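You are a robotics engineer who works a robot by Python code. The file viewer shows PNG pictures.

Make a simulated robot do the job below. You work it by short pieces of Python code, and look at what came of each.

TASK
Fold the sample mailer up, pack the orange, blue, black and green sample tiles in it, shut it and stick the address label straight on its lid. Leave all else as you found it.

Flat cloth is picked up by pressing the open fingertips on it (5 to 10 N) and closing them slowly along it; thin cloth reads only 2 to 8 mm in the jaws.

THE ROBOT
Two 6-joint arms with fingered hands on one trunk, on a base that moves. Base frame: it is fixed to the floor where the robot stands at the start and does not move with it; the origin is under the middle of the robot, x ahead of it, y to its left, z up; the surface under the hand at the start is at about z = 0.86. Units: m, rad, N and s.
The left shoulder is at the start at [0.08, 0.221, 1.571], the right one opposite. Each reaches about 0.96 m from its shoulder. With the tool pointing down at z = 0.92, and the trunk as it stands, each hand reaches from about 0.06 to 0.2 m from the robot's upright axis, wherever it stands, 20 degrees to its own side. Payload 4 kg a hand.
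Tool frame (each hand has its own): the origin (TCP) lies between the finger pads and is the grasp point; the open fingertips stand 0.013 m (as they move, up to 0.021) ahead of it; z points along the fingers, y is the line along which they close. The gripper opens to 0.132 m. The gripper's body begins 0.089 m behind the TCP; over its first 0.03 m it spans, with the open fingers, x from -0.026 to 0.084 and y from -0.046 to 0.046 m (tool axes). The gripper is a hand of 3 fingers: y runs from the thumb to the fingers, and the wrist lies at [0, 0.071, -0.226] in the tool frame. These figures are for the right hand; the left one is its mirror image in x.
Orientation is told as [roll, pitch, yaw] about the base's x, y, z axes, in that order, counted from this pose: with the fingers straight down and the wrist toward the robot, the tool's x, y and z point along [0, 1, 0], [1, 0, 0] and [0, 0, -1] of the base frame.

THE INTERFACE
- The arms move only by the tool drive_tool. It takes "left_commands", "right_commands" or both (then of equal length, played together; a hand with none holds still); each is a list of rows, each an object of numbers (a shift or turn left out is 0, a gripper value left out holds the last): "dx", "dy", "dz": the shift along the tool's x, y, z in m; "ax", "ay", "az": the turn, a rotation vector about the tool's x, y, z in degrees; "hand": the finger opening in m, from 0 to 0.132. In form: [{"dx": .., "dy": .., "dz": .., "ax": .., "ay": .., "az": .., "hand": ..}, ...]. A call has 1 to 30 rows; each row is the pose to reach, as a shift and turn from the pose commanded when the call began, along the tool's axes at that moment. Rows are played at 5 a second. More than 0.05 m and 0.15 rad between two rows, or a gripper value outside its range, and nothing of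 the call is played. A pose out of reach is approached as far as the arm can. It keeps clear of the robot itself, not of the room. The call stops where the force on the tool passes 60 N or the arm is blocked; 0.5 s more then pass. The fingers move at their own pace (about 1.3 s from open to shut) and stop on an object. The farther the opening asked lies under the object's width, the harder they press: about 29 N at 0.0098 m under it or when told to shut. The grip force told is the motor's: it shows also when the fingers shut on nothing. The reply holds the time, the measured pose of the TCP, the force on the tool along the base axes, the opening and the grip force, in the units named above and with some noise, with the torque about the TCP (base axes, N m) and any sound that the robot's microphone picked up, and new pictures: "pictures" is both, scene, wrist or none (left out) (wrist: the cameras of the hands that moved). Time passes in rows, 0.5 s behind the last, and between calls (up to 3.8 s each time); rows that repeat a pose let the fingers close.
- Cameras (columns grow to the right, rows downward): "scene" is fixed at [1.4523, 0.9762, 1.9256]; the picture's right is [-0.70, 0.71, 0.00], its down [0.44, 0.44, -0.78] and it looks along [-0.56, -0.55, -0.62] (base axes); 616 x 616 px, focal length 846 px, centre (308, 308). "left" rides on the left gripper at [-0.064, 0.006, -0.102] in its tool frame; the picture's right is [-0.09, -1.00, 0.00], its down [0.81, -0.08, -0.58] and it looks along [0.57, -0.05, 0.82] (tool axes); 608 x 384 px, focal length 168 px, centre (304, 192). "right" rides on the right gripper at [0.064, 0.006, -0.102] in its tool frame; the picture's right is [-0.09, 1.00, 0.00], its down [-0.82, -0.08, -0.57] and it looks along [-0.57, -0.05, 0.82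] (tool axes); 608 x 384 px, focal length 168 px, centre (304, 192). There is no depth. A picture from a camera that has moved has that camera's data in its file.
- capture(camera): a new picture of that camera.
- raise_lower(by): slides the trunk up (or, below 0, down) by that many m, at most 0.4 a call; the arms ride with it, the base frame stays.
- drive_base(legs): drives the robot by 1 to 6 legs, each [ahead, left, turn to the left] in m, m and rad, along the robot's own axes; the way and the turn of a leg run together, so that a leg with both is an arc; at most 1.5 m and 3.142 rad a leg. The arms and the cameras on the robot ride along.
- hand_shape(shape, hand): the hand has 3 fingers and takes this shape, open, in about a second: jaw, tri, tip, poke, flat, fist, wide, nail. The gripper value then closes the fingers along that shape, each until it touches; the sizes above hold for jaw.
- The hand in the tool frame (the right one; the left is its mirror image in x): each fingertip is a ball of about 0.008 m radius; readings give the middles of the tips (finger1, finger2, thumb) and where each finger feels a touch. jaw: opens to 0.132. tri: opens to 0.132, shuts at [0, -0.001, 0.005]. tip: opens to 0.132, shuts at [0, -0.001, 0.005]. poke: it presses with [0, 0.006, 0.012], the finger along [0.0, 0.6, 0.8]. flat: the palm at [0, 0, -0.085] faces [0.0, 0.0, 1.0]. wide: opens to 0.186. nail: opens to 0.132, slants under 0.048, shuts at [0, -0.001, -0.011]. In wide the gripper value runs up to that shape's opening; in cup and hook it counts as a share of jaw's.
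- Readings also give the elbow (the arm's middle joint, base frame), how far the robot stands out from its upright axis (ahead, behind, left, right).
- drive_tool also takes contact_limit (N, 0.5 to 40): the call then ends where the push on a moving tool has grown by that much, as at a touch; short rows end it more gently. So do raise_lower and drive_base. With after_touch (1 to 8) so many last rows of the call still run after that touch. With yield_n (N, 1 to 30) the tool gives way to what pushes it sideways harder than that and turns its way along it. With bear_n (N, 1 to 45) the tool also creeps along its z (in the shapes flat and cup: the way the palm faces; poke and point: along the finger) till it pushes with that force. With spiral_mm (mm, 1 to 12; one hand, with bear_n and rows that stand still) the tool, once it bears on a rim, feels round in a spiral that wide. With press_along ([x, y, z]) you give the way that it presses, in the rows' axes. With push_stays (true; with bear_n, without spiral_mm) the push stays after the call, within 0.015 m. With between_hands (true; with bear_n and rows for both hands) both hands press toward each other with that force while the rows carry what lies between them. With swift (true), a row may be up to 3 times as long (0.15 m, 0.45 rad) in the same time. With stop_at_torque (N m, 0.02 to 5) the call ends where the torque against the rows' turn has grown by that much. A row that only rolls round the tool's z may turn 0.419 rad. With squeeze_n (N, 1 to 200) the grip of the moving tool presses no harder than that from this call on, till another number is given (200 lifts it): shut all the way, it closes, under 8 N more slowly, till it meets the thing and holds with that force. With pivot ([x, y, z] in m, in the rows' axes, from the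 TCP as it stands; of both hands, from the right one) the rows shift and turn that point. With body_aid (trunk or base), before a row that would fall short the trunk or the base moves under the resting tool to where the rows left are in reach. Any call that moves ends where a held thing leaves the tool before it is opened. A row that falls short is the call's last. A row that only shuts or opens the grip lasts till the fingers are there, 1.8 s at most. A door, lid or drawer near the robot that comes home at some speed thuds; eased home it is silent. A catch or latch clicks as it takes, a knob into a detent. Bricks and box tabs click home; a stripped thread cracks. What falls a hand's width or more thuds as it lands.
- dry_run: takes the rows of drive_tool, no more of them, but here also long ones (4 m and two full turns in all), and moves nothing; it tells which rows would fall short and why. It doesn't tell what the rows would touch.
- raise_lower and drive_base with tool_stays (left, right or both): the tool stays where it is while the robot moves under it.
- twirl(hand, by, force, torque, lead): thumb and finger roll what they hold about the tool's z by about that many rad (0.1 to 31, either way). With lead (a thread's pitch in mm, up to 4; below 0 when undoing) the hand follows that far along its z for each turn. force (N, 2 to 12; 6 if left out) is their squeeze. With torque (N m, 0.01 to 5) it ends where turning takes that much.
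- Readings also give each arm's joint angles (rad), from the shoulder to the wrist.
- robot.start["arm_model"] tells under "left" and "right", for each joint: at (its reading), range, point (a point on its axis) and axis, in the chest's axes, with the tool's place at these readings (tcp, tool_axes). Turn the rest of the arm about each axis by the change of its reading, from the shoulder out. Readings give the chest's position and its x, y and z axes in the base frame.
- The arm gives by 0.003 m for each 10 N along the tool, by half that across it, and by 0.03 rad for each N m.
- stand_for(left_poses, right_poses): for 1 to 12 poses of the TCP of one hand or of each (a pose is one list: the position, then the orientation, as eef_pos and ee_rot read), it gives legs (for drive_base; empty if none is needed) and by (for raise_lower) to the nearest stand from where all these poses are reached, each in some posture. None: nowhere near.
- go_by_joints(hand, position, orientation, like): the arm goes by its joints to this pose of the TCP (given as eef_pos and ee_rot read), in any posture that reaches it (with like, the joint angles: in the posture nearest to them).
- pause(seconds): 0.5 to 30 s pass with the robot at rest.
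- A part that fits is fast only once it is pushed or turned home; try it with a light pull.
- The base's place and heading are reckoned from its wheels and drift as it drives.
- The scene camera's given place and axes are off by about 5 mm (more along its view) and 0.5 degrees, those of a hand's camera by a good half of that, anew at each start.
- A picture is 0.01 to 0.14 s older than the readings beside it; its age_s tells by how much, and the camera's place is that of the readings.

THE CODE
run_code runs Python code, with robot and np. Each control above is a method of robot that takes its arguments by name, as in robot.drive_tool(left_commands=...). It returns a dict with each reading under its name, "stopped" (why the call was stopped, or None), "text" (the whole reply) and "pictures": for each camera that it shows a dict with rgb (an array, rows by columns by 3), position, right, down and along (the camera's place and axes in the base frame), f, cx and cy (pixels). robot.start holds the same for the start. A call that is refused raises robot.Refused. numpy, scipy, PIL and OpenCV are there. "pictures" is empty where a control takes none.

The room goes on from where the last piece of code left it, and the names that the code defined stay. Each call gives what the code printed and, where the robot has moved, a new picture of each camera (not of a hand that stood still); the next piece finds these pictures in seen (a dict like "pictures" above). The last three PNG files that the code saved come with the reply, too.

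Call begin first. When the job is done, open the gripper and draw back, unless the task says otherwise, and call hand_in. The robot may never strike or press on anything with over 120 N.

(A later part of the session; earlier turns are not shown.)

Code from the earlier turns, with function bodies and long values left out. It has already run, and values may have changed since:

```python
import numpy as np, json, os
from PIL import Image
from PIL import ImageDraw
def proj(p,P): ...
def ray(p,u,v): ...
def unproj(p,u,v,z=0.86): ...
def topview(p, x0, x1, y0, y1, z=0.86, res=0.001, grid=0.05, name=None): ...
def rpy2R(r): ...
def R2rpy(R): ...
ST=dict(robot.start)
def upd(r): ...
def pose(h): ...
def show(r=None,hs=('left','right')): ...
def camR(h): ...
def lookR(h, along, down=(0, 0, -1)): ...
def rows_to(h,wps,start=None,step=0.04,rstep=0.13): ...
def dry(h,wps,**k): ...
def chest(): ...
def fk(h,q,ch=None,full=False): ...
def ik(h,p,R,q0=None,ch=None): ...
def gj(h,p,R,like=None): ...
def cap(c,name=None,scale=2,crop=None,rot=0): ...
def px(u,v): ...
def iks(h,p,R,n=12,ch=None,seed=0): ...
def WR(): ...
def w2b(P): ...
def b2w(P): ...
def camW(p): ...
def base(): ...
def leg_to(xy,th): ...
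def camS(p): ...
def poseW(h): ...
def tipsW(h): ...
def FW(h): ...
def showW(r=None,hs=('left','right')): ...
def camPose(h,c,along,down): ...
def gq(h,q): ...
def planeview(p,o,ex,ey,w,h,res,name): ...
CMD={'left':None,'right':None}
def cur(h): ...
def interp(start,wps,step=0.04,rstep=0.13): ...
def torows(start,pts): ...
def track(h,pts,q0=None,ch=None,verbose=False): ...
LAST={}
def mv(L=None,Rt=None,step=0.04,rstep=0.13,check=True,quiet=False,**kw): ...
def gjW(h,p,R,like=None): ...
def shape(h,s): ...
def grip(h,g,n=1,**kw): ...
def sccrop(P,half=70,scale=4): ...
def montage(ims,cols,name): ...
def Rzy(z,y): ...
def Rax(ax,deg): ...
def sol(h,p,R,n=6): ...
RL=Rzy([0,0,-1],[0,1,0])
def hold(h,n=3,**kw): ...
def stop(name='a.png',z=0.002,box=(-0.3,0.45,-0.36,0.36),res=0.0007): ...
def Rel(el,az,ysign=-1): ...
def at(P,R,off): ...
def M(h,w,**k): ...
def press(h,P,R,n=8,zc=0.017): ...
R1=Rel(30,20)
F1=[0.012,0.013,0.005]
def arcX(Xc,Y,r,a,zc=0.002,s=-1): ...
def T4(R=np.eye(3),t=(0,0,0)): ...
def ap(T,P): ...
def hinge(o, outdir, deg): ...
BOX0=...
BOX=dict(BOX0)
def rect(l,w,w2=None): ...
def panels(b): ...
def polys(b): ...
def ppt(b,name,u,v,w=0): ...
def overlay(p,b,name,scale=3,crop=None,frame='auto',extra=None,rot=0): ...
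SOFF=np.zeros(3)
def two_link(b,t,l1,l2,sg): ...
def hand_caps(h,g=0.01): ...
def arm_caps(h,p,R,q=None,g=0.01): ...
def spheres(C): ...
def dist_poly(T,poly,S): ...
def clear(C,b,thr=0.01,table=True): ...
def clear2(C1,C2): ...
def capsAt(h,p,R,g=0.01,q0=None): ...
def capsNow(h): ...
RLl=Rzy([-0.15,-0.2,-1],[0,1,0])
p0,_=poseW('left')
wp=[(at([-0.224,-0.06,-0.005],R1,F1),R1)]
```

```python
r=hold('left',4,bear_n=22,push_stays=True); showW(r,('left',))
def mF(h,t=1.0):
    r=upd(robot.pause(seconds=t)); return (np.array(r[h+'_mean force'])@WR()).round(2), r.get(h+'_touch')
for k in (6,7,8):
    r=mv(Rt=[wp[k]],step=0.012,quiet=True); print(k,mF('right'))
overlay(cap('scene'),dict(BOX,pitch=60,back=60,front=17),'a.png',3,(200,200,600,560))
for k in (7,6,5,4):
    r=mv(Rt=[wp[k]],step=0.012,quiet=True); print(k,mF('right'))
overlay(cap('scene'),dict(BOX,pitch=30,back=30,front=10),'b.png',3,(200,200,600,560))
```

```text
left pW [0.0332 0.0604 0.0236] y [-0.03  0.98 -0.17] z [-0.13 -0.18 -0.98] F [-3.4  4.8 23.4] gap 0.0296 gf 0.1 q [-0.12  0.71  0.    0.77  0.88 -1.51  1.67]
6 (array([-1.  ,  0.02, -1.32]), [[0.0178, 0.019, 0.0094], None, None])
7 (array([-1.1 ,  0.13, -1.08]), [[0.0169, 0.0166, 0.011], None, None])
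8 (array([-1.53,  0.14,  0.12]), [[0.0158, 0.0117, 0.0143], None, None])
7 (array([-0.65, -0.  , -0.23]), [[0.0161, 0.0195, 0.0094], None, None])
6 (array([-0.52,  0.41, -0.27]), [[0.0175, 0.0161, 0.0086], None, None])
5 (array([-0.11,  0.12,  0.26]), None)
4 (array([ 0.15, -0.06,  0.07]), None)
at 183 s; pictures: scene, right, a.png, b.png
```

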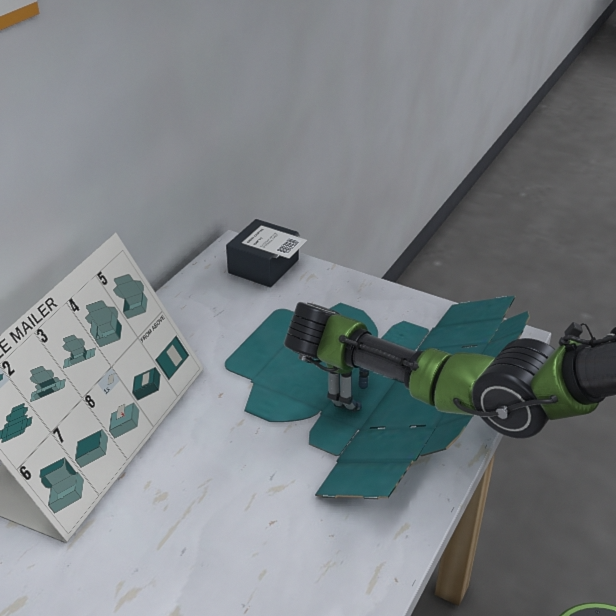

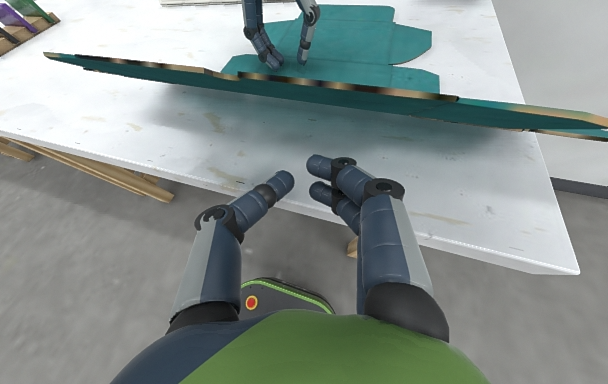

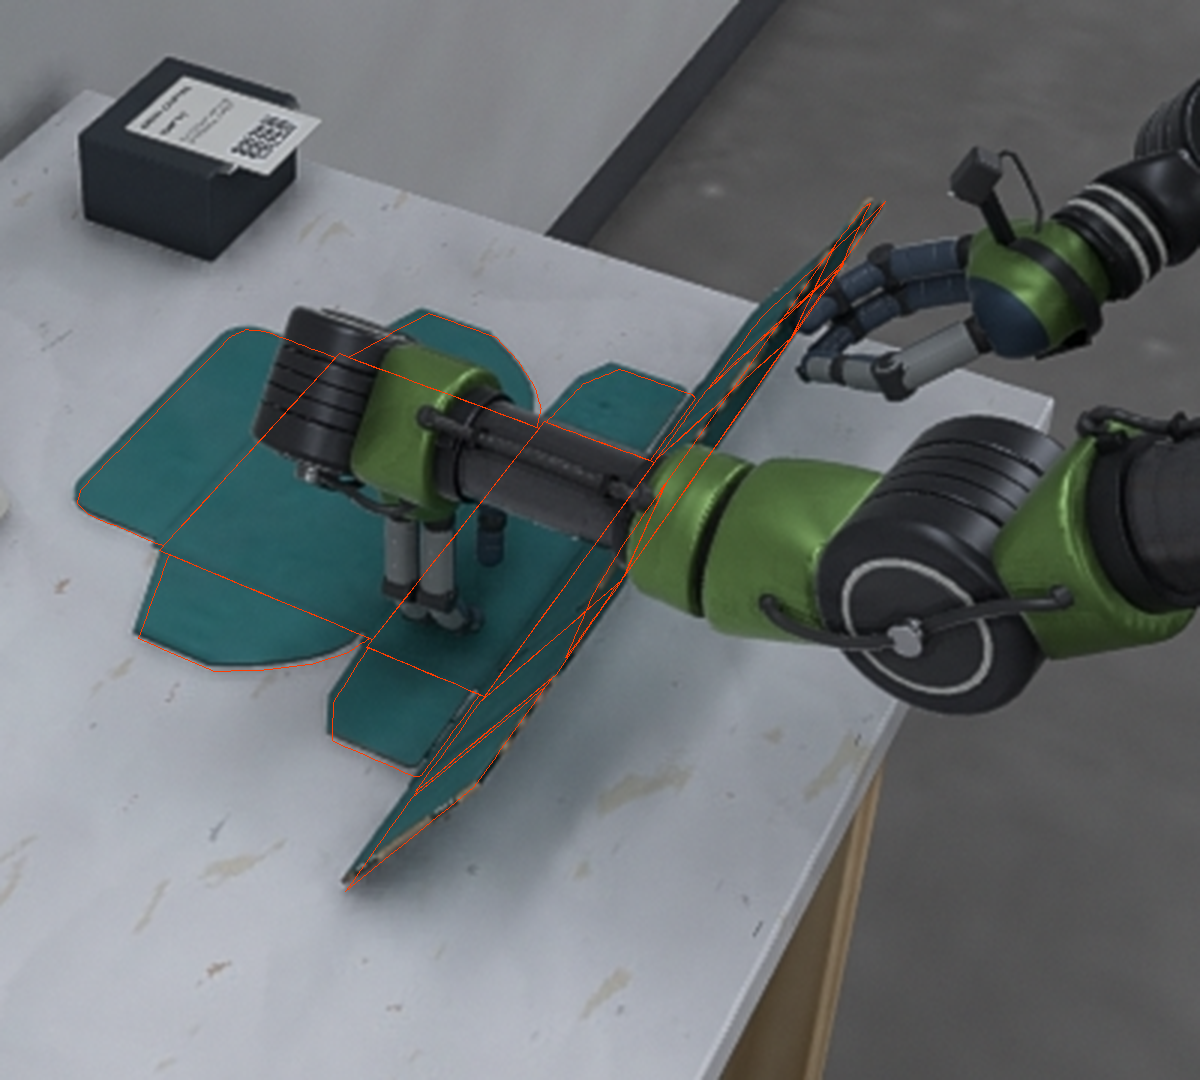

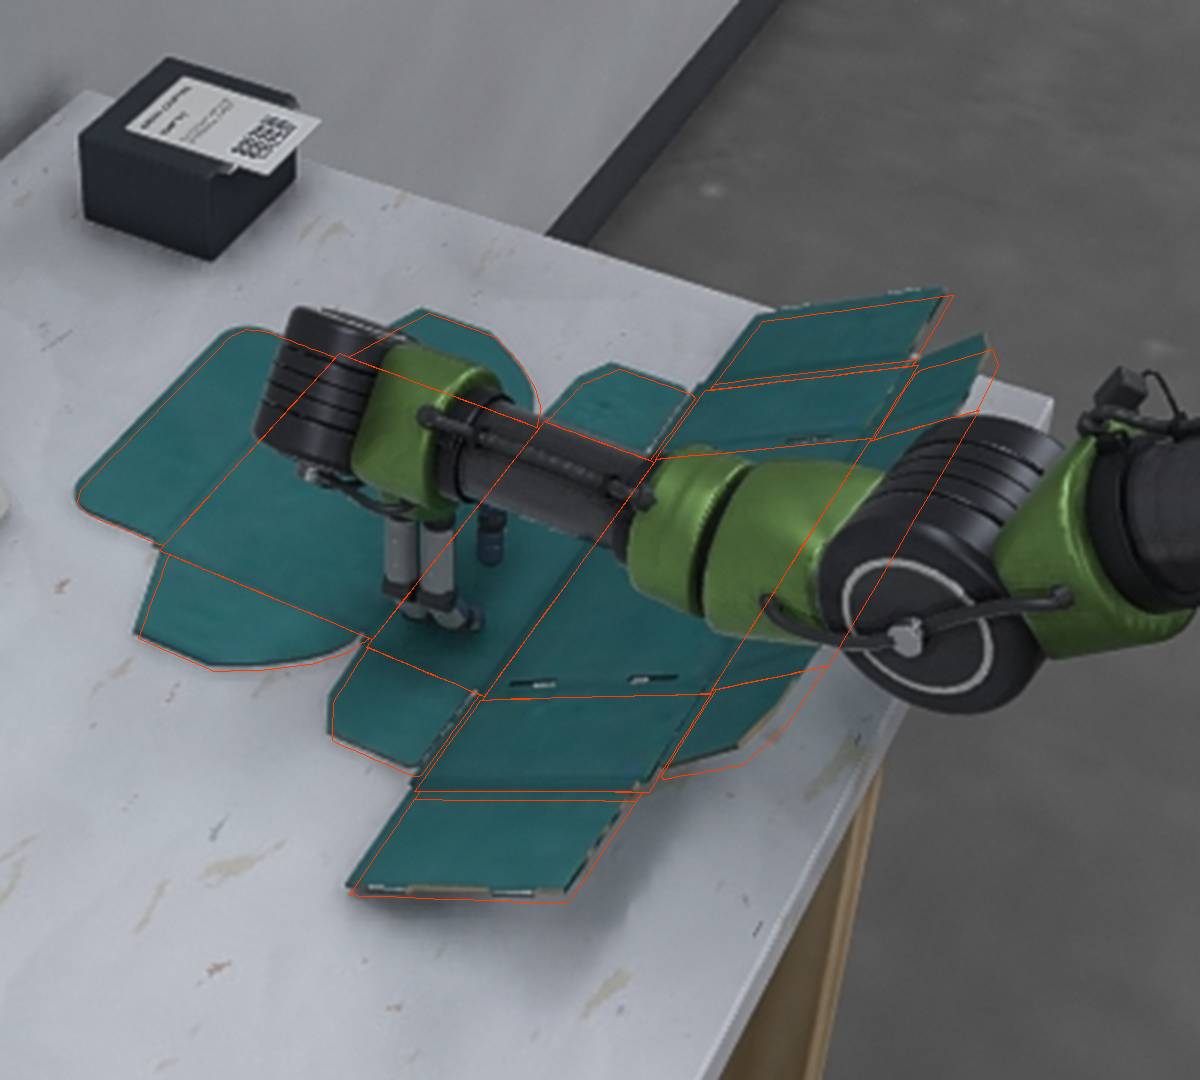

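```python
BOX.update(front=15,back=31,pitch=0)
FL2=[0.012,0.013,0.005]  # left lower finger when y=+Y and hand points forward
def holder(b,el,d=0.105,Y=-0.02,az=0,w=0.0095):
    R_=Rel(el,az,+1); P=ppt(b,'base',0.076-d,Y-b['y'],w); return at(P,R_,FL2),R_
for pitch,el in ((31,65),(15,50),(0,35)):
    b=dict(BOX,pitch=pitch); pp,R_=holder(b,el); C,q,e=capsAt('left',pp,R_); print(pitch,pp.round(3),q.round(2),round(e,4),clear(C,b))
CLh=C
GP=0.07; TH_=[0,-GP/2-0.009,0.004]
def pusher(a,lead=1.0,roll=None):
    b=dict(BOX,back=a,lid=13*lead,dustR=7*lead)
    P=ppt(b,'dustR',0.025,0.085,-0.0095)
    ra=np.radians(roll if roll is not None else 45+(a-31)*0.75)
    R_=Rzy([0.1,1,-0.15],[-np.sin(ra),0,np.cos(ra)])
    return at(P,R_,TH_),R_,b
q=None
for a in (31,45,60,75,90,105,118,122):
    pp,R_,b=pusher(a,0 if a==31 else 1); C,q,e=capsAt('right',pp,R_,GP,q)
    print(a,pp.round(3),q.round(2),round(e,4),clear(C,b),'| L',clear(CLh,b,0.03),clear2(C,CLh))
```

```text
31 [-0.083 -0.033  0.073] [-0.49  0.12  0.    1.8   0.46 -1.26  1.9 ] 0.0 {'base': ('ftip', -0.0)}
15 [-0.1   -0.033  0.049] [-0.58 -0.06  0.    1.84  0.37 -0.91  1.78] 0.0 {'base': ('ftip', 0.0)}
0 [-0.109 -0.033  0.023] [-0.66 -0.17  0.    1.75  0.3  -0.49  1.67] 0.0 {'base': ('ftip', -0.0), 'table': ('ftip', 0.002)}
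31 [ 0.106 -0.127  0.107] [ 0.23  0.65  0.    0.73  0.99 -1.08 -2.47] 0.0 {'dustR': ('tmid', -0.001)} | L {'base': ('ftip', -0.0), 'front': ('fmid', 0.024), 'table': ('ftip', 0.002)} ('fore2', 'palm', 0.187)
45 [ 0.061 -0.128  0.149] [ 0.25  0.44  0.    1.19  1.   -1.15 -2.45] 0.0 {'dustR': ('ttip', 0.0)} | L {'base': ('ftip', -0.0), 'front': ('fmid', 0.024), 'table': ('ftip', 0.002)} ('ftip', 'cam', 0.169)
60 [ 0.022 -0.129  0.164] [ 0.28  0.3   0.    1.4   1.09 -1.14 -2.59] 0.0 {'dustR': ('ttip', 0.0)} | L {'base': ('ftip', -0.0), 'front': ('fmid', 0.024), 'table': ('ftip', 0.002)} ('ftip', 'cam', 0.134)
75 [-0.021 -0.13   0.169] [ 0.31  0.18  0.    1.54  1.22 -1.12 -2.79] 0.0 {'dustR': ('ttip', -0.0)} | L {'base': ('ftip', -0.0), 'front': ('fmid', 0.024), 'table': ('ftip', 0.002)} ('ftip', 'cam', 0.099)
90 [-0.064 -0.131  0.163] [ 0.35  0.06  0.    1.65  1.35 -1.12 -3.  ] 0.0053 {'dustR': ('ttip', 0.0)} | L {'base': ('ftip', -0.0), 'front': ('fmid', 0.024), 'table': ('ftip', 0.002)} ('ftip', 'cam', 0.071)
105 [-0.105 -0.132  0.146] [ 0.37 -0.05  0.    1.8   1.31 -1.15 -3.  ] 0.0453 {'dustR': ('ttip', -0.0)} | L {'base': ('ftip', -0.0), 'front': ('fmid', 0.024), 'table': ('ftip', 0.002)} ('ftip', 'cam', 0.055)
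118 [-0.136 -0.134  0.122] [ 0.38 -0.12  0.    1.89  1.26 -1.16 -3.  ] 0.0849 {'dustR': ('ttip', 0.0)} | L {'base': ('ftip', -0.0), 'front': ('fmid', 0.024), 'lid': ('cam', 0.022), 'tuck': ('cam', 0.026), 'table': ('ftip', 0.002)} ('ftip', 'palm', 0.042)
122 [-0.144 -0.134  0.114] [ 0.37 -0.14  0.    1.91  1.24 -1.16 -3.  ] 0.0978 {'dustR': ('ttip', 0.0)} | L {'base': ('ftip', -0.0), 'front': ('fmid', 0.024), 'lid': ('cam', 0.008), 'tuck': ('cam', 0.013), 'table': ('ftip', 0.002)} ('ftip', 'palm', 0.038)
at 183 s; pictures: none, as the robot has not moved
```

```python
def pusher(a,lead=1.0):
    b=dict(BOX,back=a,lid=13*lead,dustR=7*lead)
    P=ppt(b,'dustR',0.025,0.085,-0.0095)
    ra=np.radians(np.interp(a,[31,90,125],[45,72,78]))
    R_=Rzy([0.1,1,-0.15],[-np.sin(ra),0,np.cos(ra)])
    return at(P,R_,TH_),R_,b
p0,_=poseW('right')
mv(Rt=[(p0+[-0.05,-0.02,0.0],R1),([-0.26,-0.2,0.12],Rel(35,25)),([-0.2,-0.36,0.2],Rel(35,45),GP)])
p0,R_=poseW('left'); CMD['left']=None
mv(L=[(p0+[0.0,0,0.01],R_),(p0+[0.0,0,0.05],R_)],step=0.01)
overlay(cap('scene'),dict(BOX,pitch=31),'a.png',3,(200,200,600,560))
```

```text
NOT MOVED: path problem right 0.11290759736302725 0.31762325815548653
[[-0.11 -0.66  0.    2.18  1.14 -1.02  0.55]
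 [-0.05 -0.74  0.    2.21  1.17 -1.05  0.47]
 [ 0.24 -0.72  0.    2.25  1.16 -1.37  0.42]
 [ 0.47 -0.67  0.    2.27  1.14 -1.64  0.4 ]
 [ 0.63 -0.6   0.    2.29  1.14 -1.85  0.41]
 [ 0.74 -0.51  0.    2.29  1.16 -2.01  0.45]
 [ 0.75 -0.45  0.    2.29  1.16 -2.01  0.47]
 [ 0.77 -0.38  0.    2.27  1.17 -2.01  0.49]
 [ 0.79 -0.31  0.    2.24  1.2  -2.01  0.49]
 [ 0.82 -0.23  0.    2.2   1.23 -2.01  0.49]
 [ 0.85 -0.15  0.    2.14  1.27 -2.01  0.49]]
Traceback (most recent call last):
  File "code41", line 9, in <module>
    mv(Rt=[(p0+[-0.05,-0.02,0.0],R1),([-0.26,-0.2,0.12],Rel(35,25)),([-0.2,-0.36,0.2],Rel(35,45),GP)])
    ~~^^^^^^^^^^^^^^^^^^^^^^^^^^^^^^^^^^^^^^^^^^^^^^^^^^^^^^^^^^^^^^^^^^^^^^^^^^^^^^^^^^^^^^^^^^^^^^^^
  File "code19", line 45, in mv
    print('NOT MOVED: path problem',h,worst,jump); print(qs.round(2)); raise RuntimeError('path')
                                                                       ^^^^^^^^^^^^^^^^^^^^^^^^^^
RuntimeError: path
at 183 s; pictures: none, as the robot has not moved
```

```python
def chk(h,wps,b=None,g=None,thr=0.006,start=None,q0=None,other=True,step=0.02):
    b=b or BOX; pts=interp(start or cur(h),wps,step,0.1)
    worst,jump,qs=track(h,pts,q0); gg=g if g is not None else ST[h+'_finger_gap']
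    o='left' if h=='right' else 'right'; Co=capsNow(o); bad={}; mo=(0,0,9)
    for k,((pp,RR,g1),q) in enumerate(zip(pts,qs)):
        if g1 is not None: gg=g1
        C=arm_caps(h,pp,RR,q,gg)
        for n,v in clear(C,b,thr).items():
            if n not in bad or v[1]<bad[n][1]: bad[n]=(*v,f'{k+1}/{len(pts)}')
        if other:
            c=clear2(C,Co)
            if c[2]<mo[2]: mo=c
    print(h,'ikerr',round(worst,4),'jump',round(jump,2),'qend',qs[-1].round(2),'hits',bad,'other',mo)
    return worst<0.002 and jump<0.7, qs[-1]
BOX['pitch']=31
p0,_=poseW('right')
w=[(p0+[-0.03,-0.01,-0.01],R1),([-0.24,-0.2,0.08],Rel(30,5)),([-0.22,-0.34,0.10],Rel(30,0)),([-0.1,-0.38,0.22],Rel(30,10),GP)]
ok,q=chk('right',w)
if ok:
    mv(Rt=w)
    p0,R_=poseW('left'); CMD['left']=None
    mv(L=[(p0+[0.0,0,0.01],R_),(p0+[0.0,0,0.05],R_)],step=0.01)
    overlay(cap('scene'),dict(BOX,pitch=31),'a.png',3,(200,200,600,560))
```

```text
right ikerr 0.0 jump 0.11 qend [ 0.82  0.07  0.    2.04  1.3  -1.91  0.81] hits {} other ('cam', 'elbow', 0.203)
{'left_still pressing with': 22, 'left_touch': [[-0.0152, 0.0222, 0.0142], None, None], 'right hand out of reach, approached as far as the arm can': "row 3 (row 3: the arm would meet the robot's body; short by 0.024 m and 0.052 rad)", "right joints allow a turn about the tool's z of": [0.0, -4.712]}
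right pW [-0.2517 -0.1093  0.0712] y [ 0.27 -0.96  0.  ] z [ 0.83  0.23 -0.5 ] F [ 0.1  0.4 -0.9] gap 0.0092 gf 0.1 q [ 0.17 -0.72  0.    2.19  1.18 -1.19  0.42]
{"left joints allow a turn about the tool's z of": [0.698, -1.047]}
left pW [0.0313 0.0593 0.062 ] y [-0.03  0.98 -0.19] z [-0.15 -0.19 -0.97] F [ 0.2  0.7 -0.1] gap 0.0298 gf 0.0 q [-0.12  0.68  0.    0.94  0.9  -1.61  1.78]
at 186 s; pictures: scene, right, left, a.png
```

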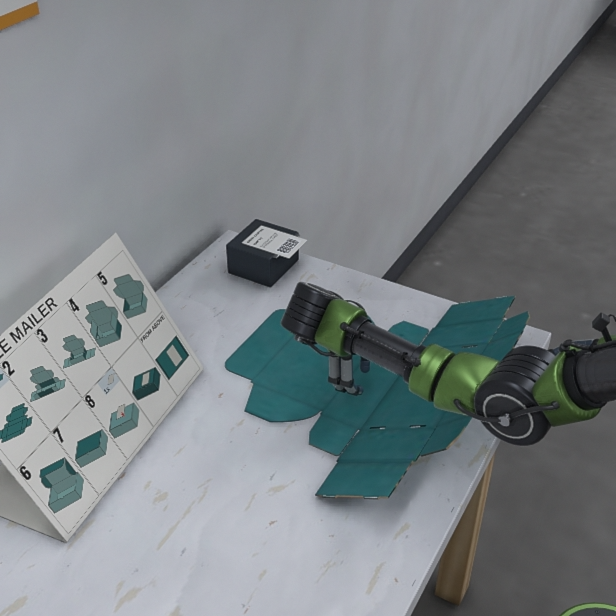

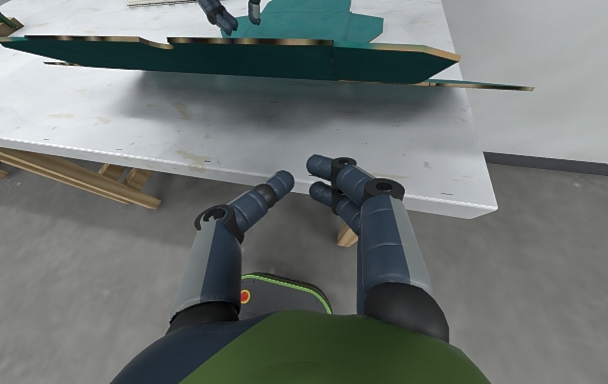

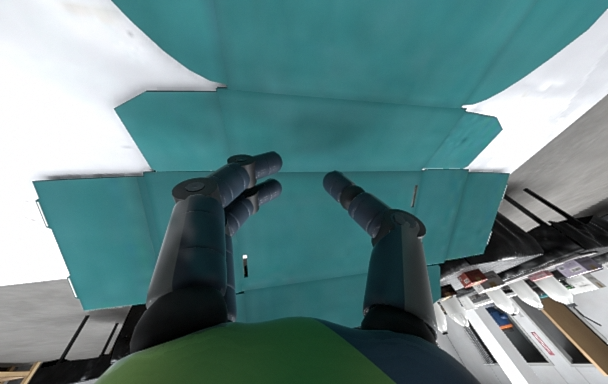

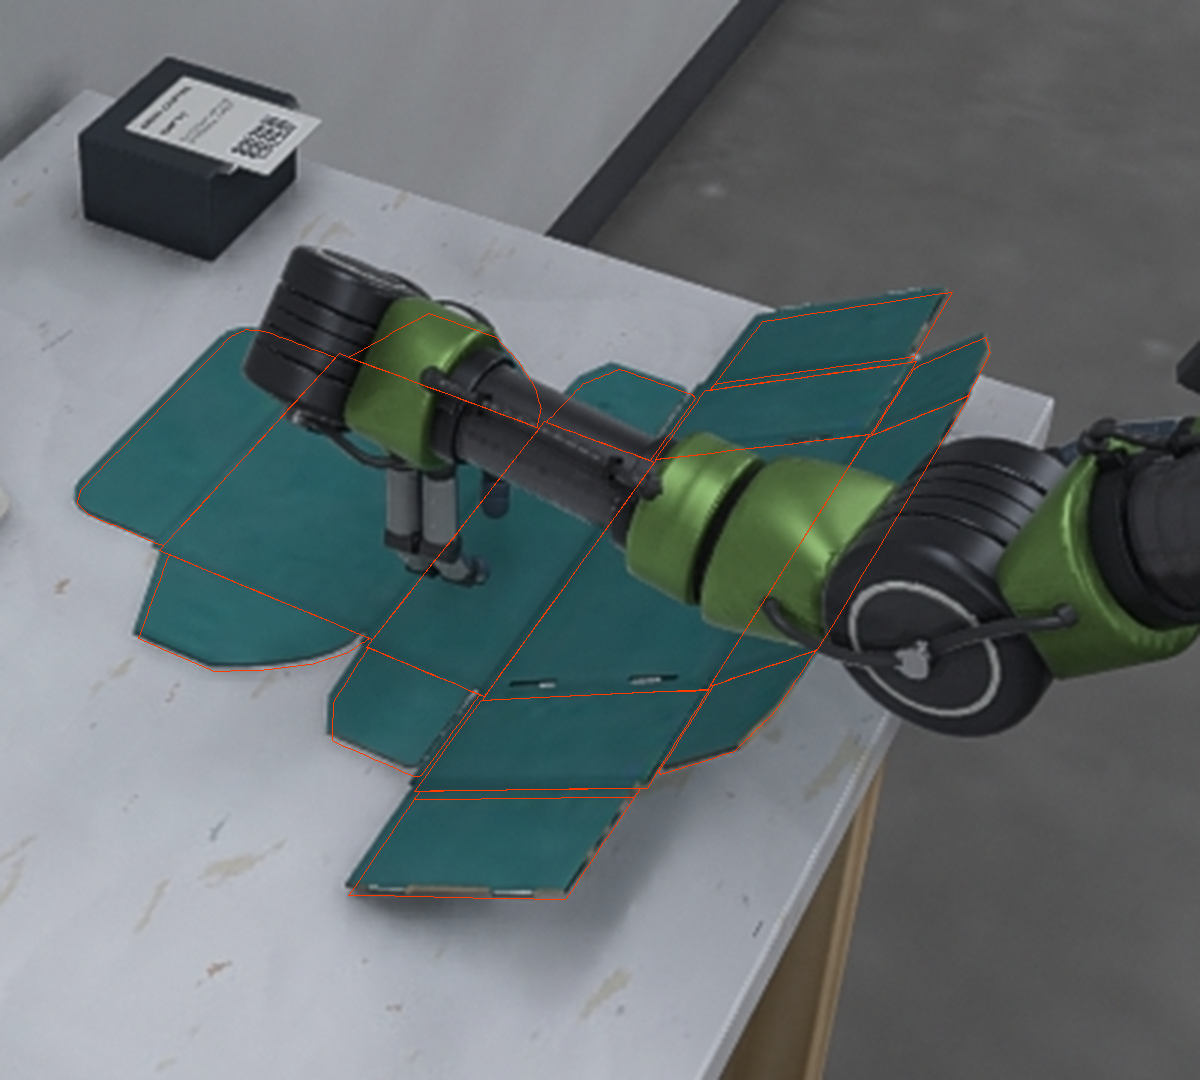

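```python
def mv(L=None,Rt=None,step=0.04,rstep=0.13,check=True,quiet=False,**kw):
    P={}
    for h,w in (('left',L),('right',Rt)):
        if w is not None: P[h]=interp(cur(h),w,step,rstep)
    n=max(len(v) for v in P.values())
    for h in P:
        P[h]+= [P[h][-1]]*(n-len(P[h]))
        if check:
            worst,jump,qs=track(h,P[h])
            if worst>0.002 or jump>0.7:
                print('NOT MOVED: path problem',h,worst,jump); print(qs.round(2)); raise RuntimeError('path')
    if check:
        idx=sorted(set(np.linspace(0,n-1,min(n,30)).round().astype(int)))
        t=robot.dry_run(**{h+'_commands':torows(cur(h),[P[h][i] for i in idx]) for h in P})['text']
        if 'fall short' in t: print('NOT MOVED:',t); raise RuntimeError('dry')
    for i in range(0,n,30):
        a={h+'_commands':torows(cur(h),P[h][i:i+30]) for h in P}
        r=upd(robot.drive_tool(**a,**kw)); LAST['r']=r
        short=[k for k in r if 'out of reach' in k]
        for h in P:
            CMD[h]=None if (r['stopped'] or short or 'bear_n' in kw or 'yield_n' in kw) else P[h][i:i+30][-1][:2]
        ex=[k for k in r if k not in robot.start and 'allow a turn' not in k and 'stopped in' not in k]
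        if not quiet and ex: print({k:r[k] for k in ex})
        elif any('touch' not in k and 'pressing' not in k and 'mean force' not in k for k in ex): print({k:r[k] for k in ex})
        if short: showW(r,tuple(P)); raise RuntimeError('short')
        if r['stopped']: break
    if not quiet: showW(r,tuple(P))
    elif r['stopped']: print('stop:',r['stopped'][:70],[(poseW(h)[0].round(4),FW(h).round(1)) for h in P])
    return r
CMD['right']=None
w=[([-0.235,-0.11,0.14],Rel(30,5)),([-0.2,-0.13,0.19],Rel(30,0)),([-0.08,-0.25,0.22],Rel(30,0)),([0.0,-0.36,0.22],Rel(30,20),GP)]
ok,q=chk('right',w)
if ok: mv(Rt=w)
```

```text
right ikerr 0.0 jump 0.13 qend [ 0.65  0.31  0.    1.72  1.28 -1.9   0.73] hits {} other ('palm', 'elbow', 0.212)
right pW [-0.0019 -0.3596  0.2182] y [ 0.34 -0.94 -0.  ] z [ 0.82  0.3  -0.5 ] F [0.  0.1 0.2] gap 0.0706 gf 0.1 q [ 0.66  0.29  0.    1.74  1.3  -1.91  0.73]
at 189 s; pictures: scene, right
```

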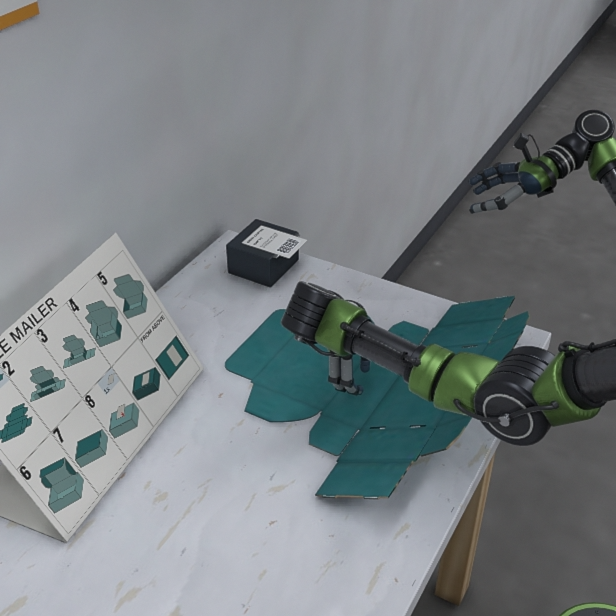

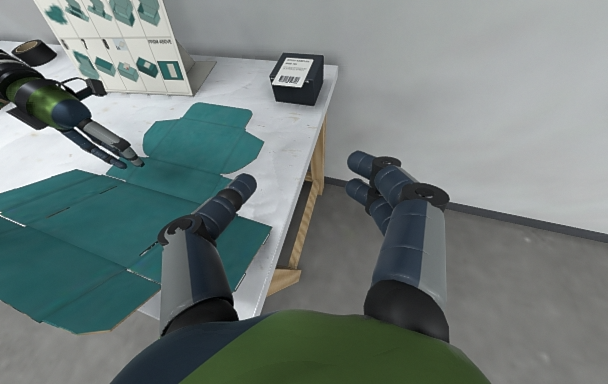

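```python
pre=holder(dict(BOX,pitch=31),65,w=0.03)
mv(L=[([0.0,0.03,0.11],Rel(80,0,1),0.01),pre])
ws=[holder(dict(BOX,pitch=pt),np.interp(pt,[0,31],[35,65])) for pt in (31,25,20,15,10,5,2)]
mv(L=ws,step=0.008,rstep=0.06)
pp,R_=holder(dict(BOX,pitch=0),35,w=0.0)
r=mv(L=[(pp,R_)],step=0.002,contact_limit=4)
BOX['pitch']=0
overlay(cap('scene'),BOX,'a.png',3,(200,200,600,560))
overlay(cap('right'),BOX,'b.png',2.5)
```

```text
left pW [-0.0734 -0.0317  0.0817] y [ 0.    1.   -0.01] z [ 0.41 -0.01 -0.91] F [-0.5 -0.4 -0.4] gap 0.0105 gf 0.0 q [-0.48  0.14  0.    1.82  0.48 -1.29  1.91]
{'left_touch': [None, [0.0165, 0.0106, 0.0139], None]}
left pW [-0.1097 -0.0331  0.0236] y [ 0.01  1.   -0.01] z [ 0.79 -0.01 -0.61] F [-0.9  1.1 10.7] gap 0.0104 gf 0.1 q [-0.66 -0.17  0.    1.78  0.32 -0.54  1.68]
{'left_touch': [None, [0.0157, 0.0111, 0.0145], None]}
STOPPED: stopped in row 3 (left hand): the force on the tool changed by as much as was asked; the commanded pose now lies on the row's line, as far along as the tool got
left pW [-0.1097 -0.0334  0.0248] y [ 0.01  1.   -0.01] z [ 0.79 -0.01 -0.61] F [-1.1 -1.   3.4] gap 0.0091 gf 0.0 q [-0.66 -0.17  0.    1.78  0.31 -0.54  1.68]
at 195 s; pictures: scene, left, a.png, b.png
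```

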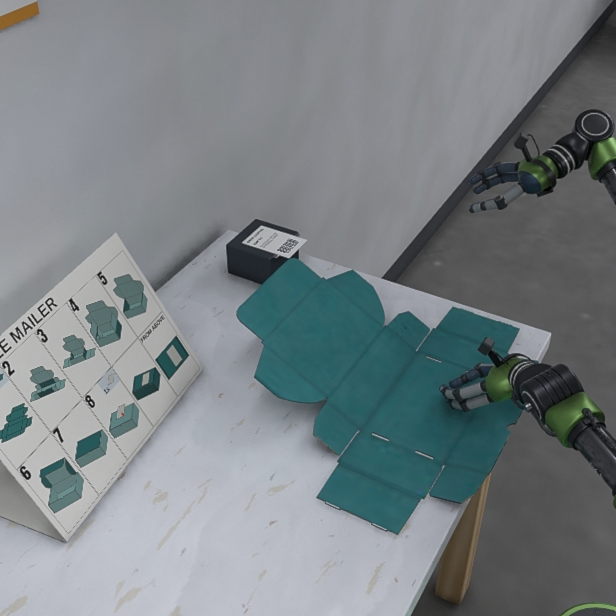

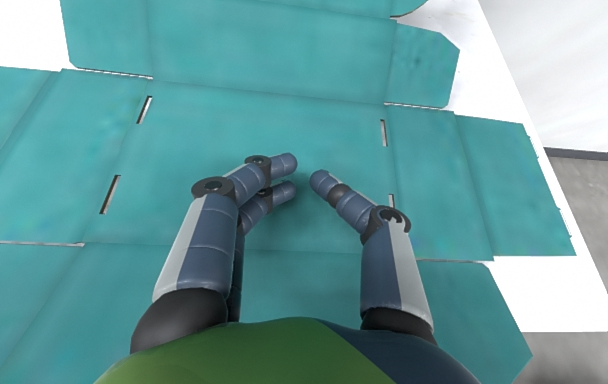

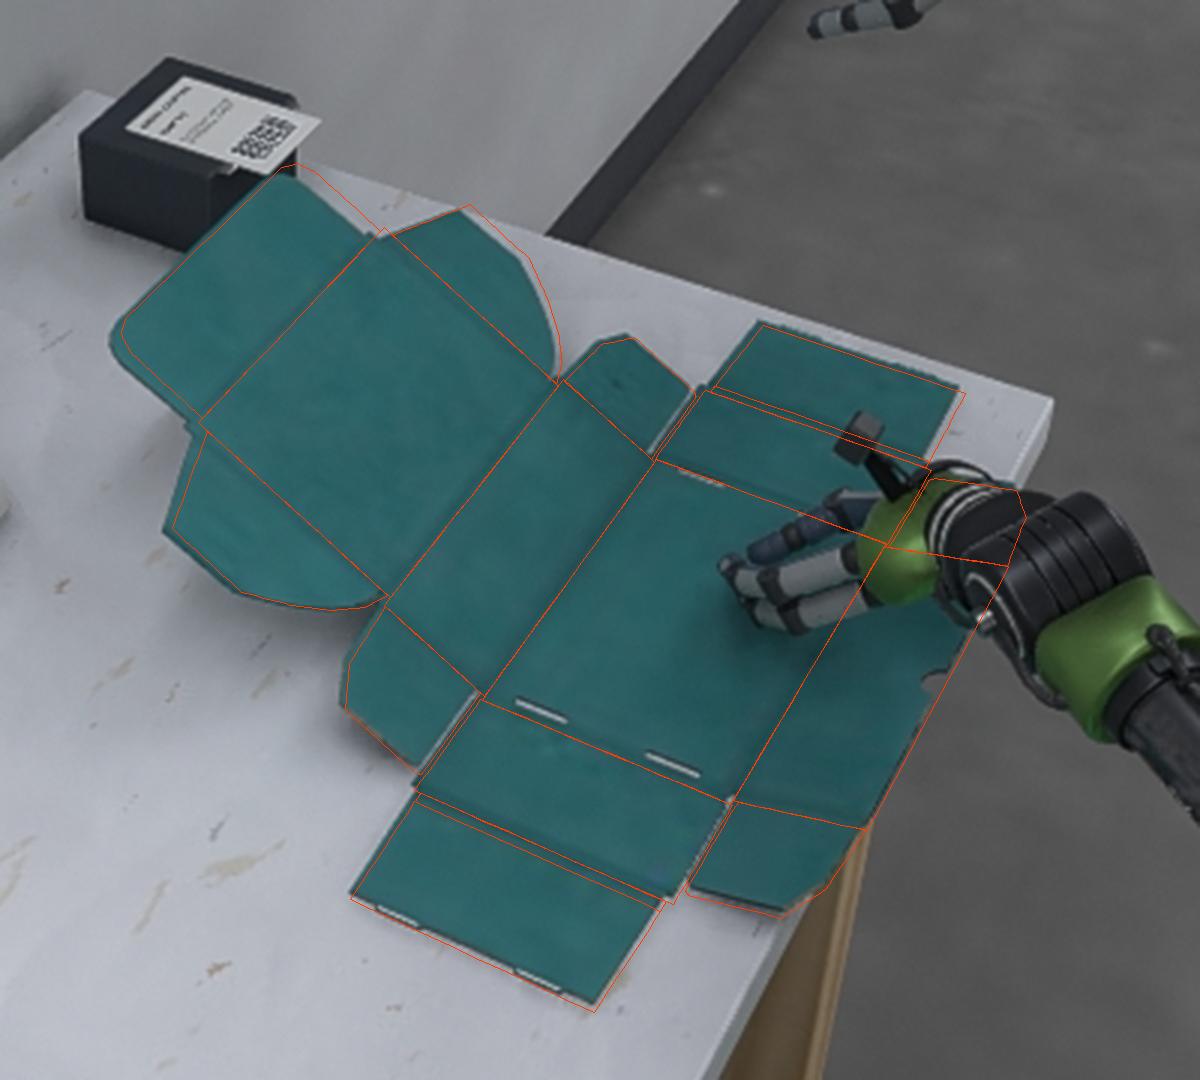

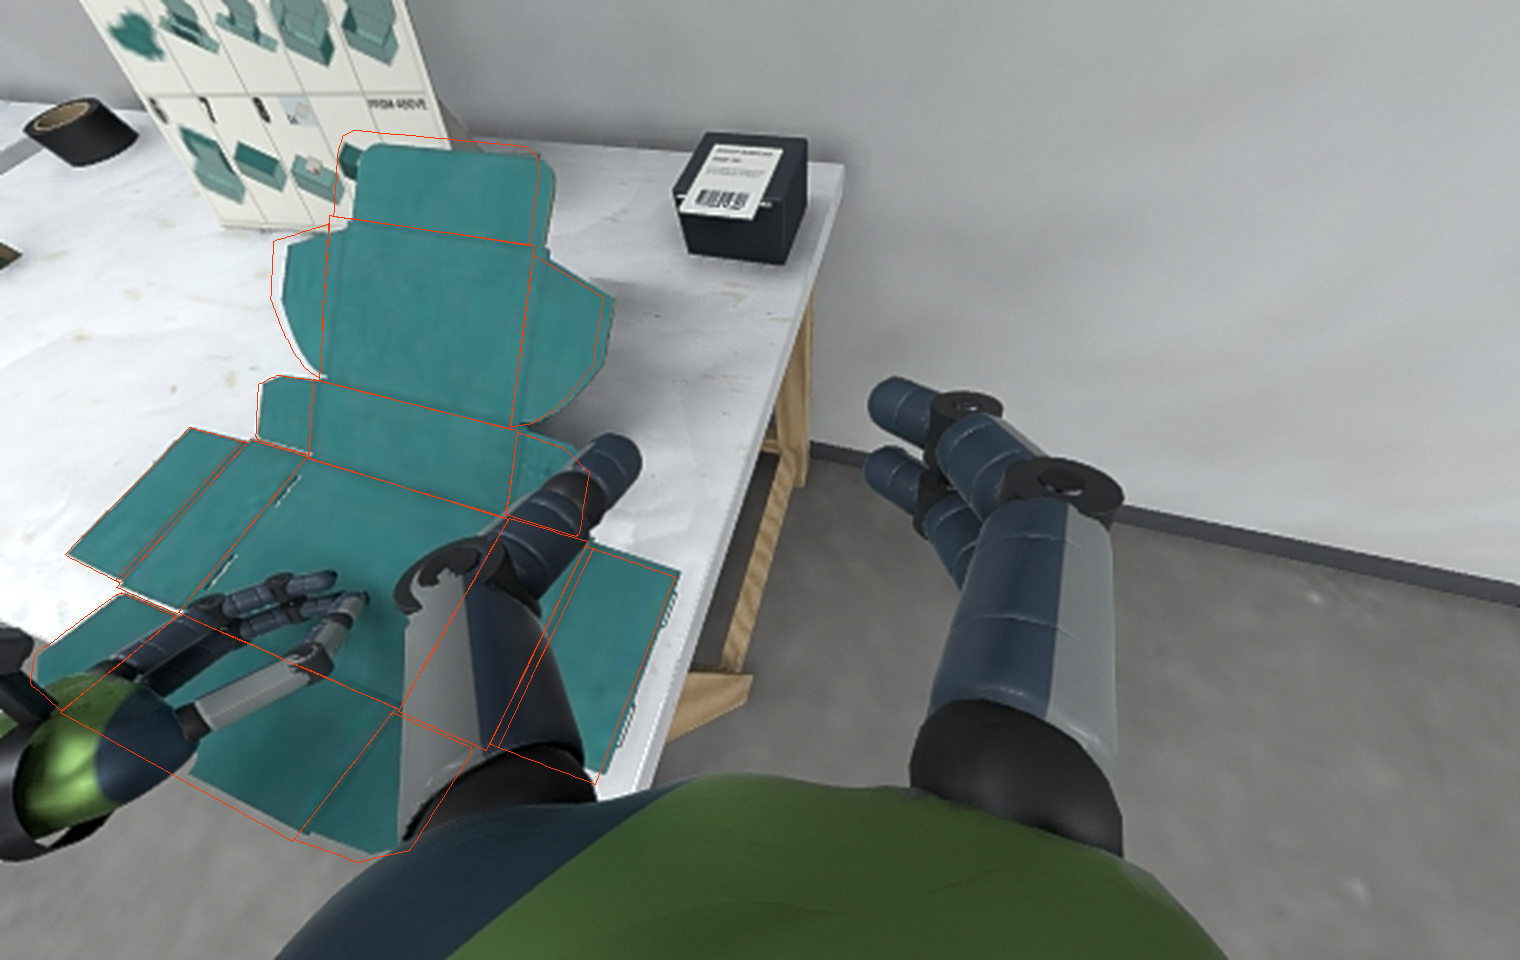

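```python
def bear(h,n,dirW=(0,0,-1),rows=4):
    R_=poseW(h)[1]; d=R_.T@np.array(dirW,float)
    r=hold(h,rows,bear_n=n,push_stays=True,press_along=[float(x) for x in d/np.linalg.norm(d)]); showW(r,(h,)); return r
bear('left',18)
BOX.update(back=30,lid=-3)
pp,R_,b=pusher(24,0)
pre=(pp+[0,-0.10,0.0],R_); hi=(pp+[-0.03,-0.16,0.08],R_)
q,e=ik('right',w2b(hi[0]),WR()@R_,[0.4,0.6,0,0.9,1,-1.2,-2.4]); print(q,e)
chk('right',[pre,(pp,R_)],start=hi,q0=q)
gjW('right',*hi,like=q)
```

```text
left pW [-0.1099 -0.0332  0.0241] y [ 0.01  1.   -0.01] z [ 0.8  -0.01 -0.6 ] F [ 0.9  2.9 16.9] gap 0.0109 gf 0.1 q [-0.66 -0.17  0.    1.77  0.31 -0.52  1.67]
[ 0.49282313  0.74993103  0.          0.74805848  0.97709686 -1.35725872
 -2.5316615 ] 2.064559890224667e-11
right ikerr 0.0103 jump 0.27 qend [ 0.23  0.74  0.    0.51  1.06 -1.01 -2.6 ] hits {} other ('fore2', 'palm', 0.194)
right pW [ 0.0831 -0.2863  0.1693] y [-0.7   0.17  0.69] z [ 0.1   0.98 -0.15] F [-0.5  1.   0.1] gap 0.0706 gf 0.1 q [ 0.5   0.73  0.    0.78  0.98 -1.37 -2.52]
at 201 s; pictures: scene, right
```

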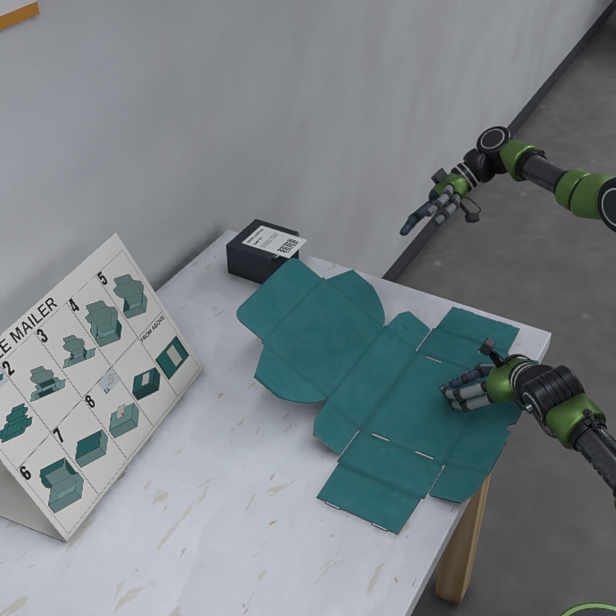

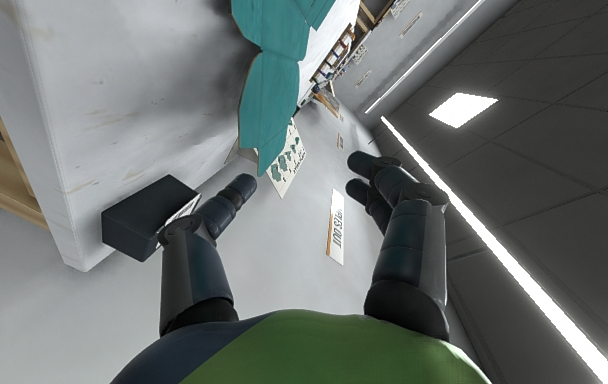

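```python
def pusher(a,lead=1.0):
    b=dict(BOX,back=a,lid=13*lead,dustR=7*lead)
    P=ppt(b,'dustR',0.025,0.08,-0.0095)
    ra=np.radians(np.interp(a,[31,90,125],[45,72,78]))
    R_=Rzy([np.interp(a,[30,70],[0.3,0.1]),1,np.interp(a,[30,70],[-0.1,-0.15])],[-np.sin(ra),0,np.cos(ra)])
    return at(P,R_,TH_),R_,b
pp,R_,b=pusher(23,0)
w=[(pp+[-0.005,-0.07,0.04],R_),(pp+[-0.005,-0.065,0.0],R_),(pp,R_)]
ok,q=chk('right',w)
if ok:
    mv(Rt=w,step=0.02)
    overlay(cap('right'),BOX,'b.png',2.5)
    mv(Rt=[pusher(a,l)[:2] for a,l in ((30,0),(33,0.5),(40,1),(50,1),(60,1))],step=0.012,rstep=0.08)
    print(mF('right')); showW()
    overlay(cap('scene'),pusher(60)[2],'a.png',3,(200,150,600,560))
```

```text
right ikerr 0.0 jump 0.07 qend [ 0.21  0.53  0.    0.85  1.01 -0.92 -2.34] hits {} other ('fore2', 'palm', 0.159)
{'left_still pressing with': 18, 'left_touch': [None, [0.0157, 0.0113, 0.0153], None]}
right pW [ 0.1116 -0.122   0.0849] y [-0.65  0.27  0.71] z [ 0.28  0.95 -0.1 ] F [0.7 0.1 0.6] gap 0.0706 gf 0.0 q [ 0.22  0.52  0.    0.87  1.   -0.93 -2.32]
{'left_still pressing with': 18, 'left_touch': [None, [0.016, 0.012, 0.0142], None], 'right_touch': [None, None, [0.0018, -0.0356, 0.0028]]}
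right pW [ 0.0247 -0.127   0.1648] y [-0.84  0.19  0.51] z [ 0.15  0.98 -0.13] F [ 1.   0.8 -0.6] gap 0.0694 gf 0.1 q [ 0.27  0.28  0.    1.46  0.99 -1.17 -2.38]
(array([ 1.  ,  0.01, -0.19]), [None, None, [0.0018, -0.037, 0.004]])
left pW [-0.1106 -0.0337  0.0251] y [ 0.01  1.   -0.01] z [ 0.8  -0.01 -0.59] F [-0.9 -0.9 18. ] gap 0.01 gf 0.0 q [-0.66 -0.17  0.    1.77  0.31 -0.52  1.68]
right pW [ 0.0251 -0.1274  0.1665] y [-0.84  0.19  0.51] z [ 0.14  0.98 -0.14] F [ 1.8  0.  -0.7] gap 0.0713 gf 0.2 q [ 0.27  0.28  0.    1.46  0.99 -1.17 -2.38]
at 209 s; pictures: scene, right, b.png, a.png
```

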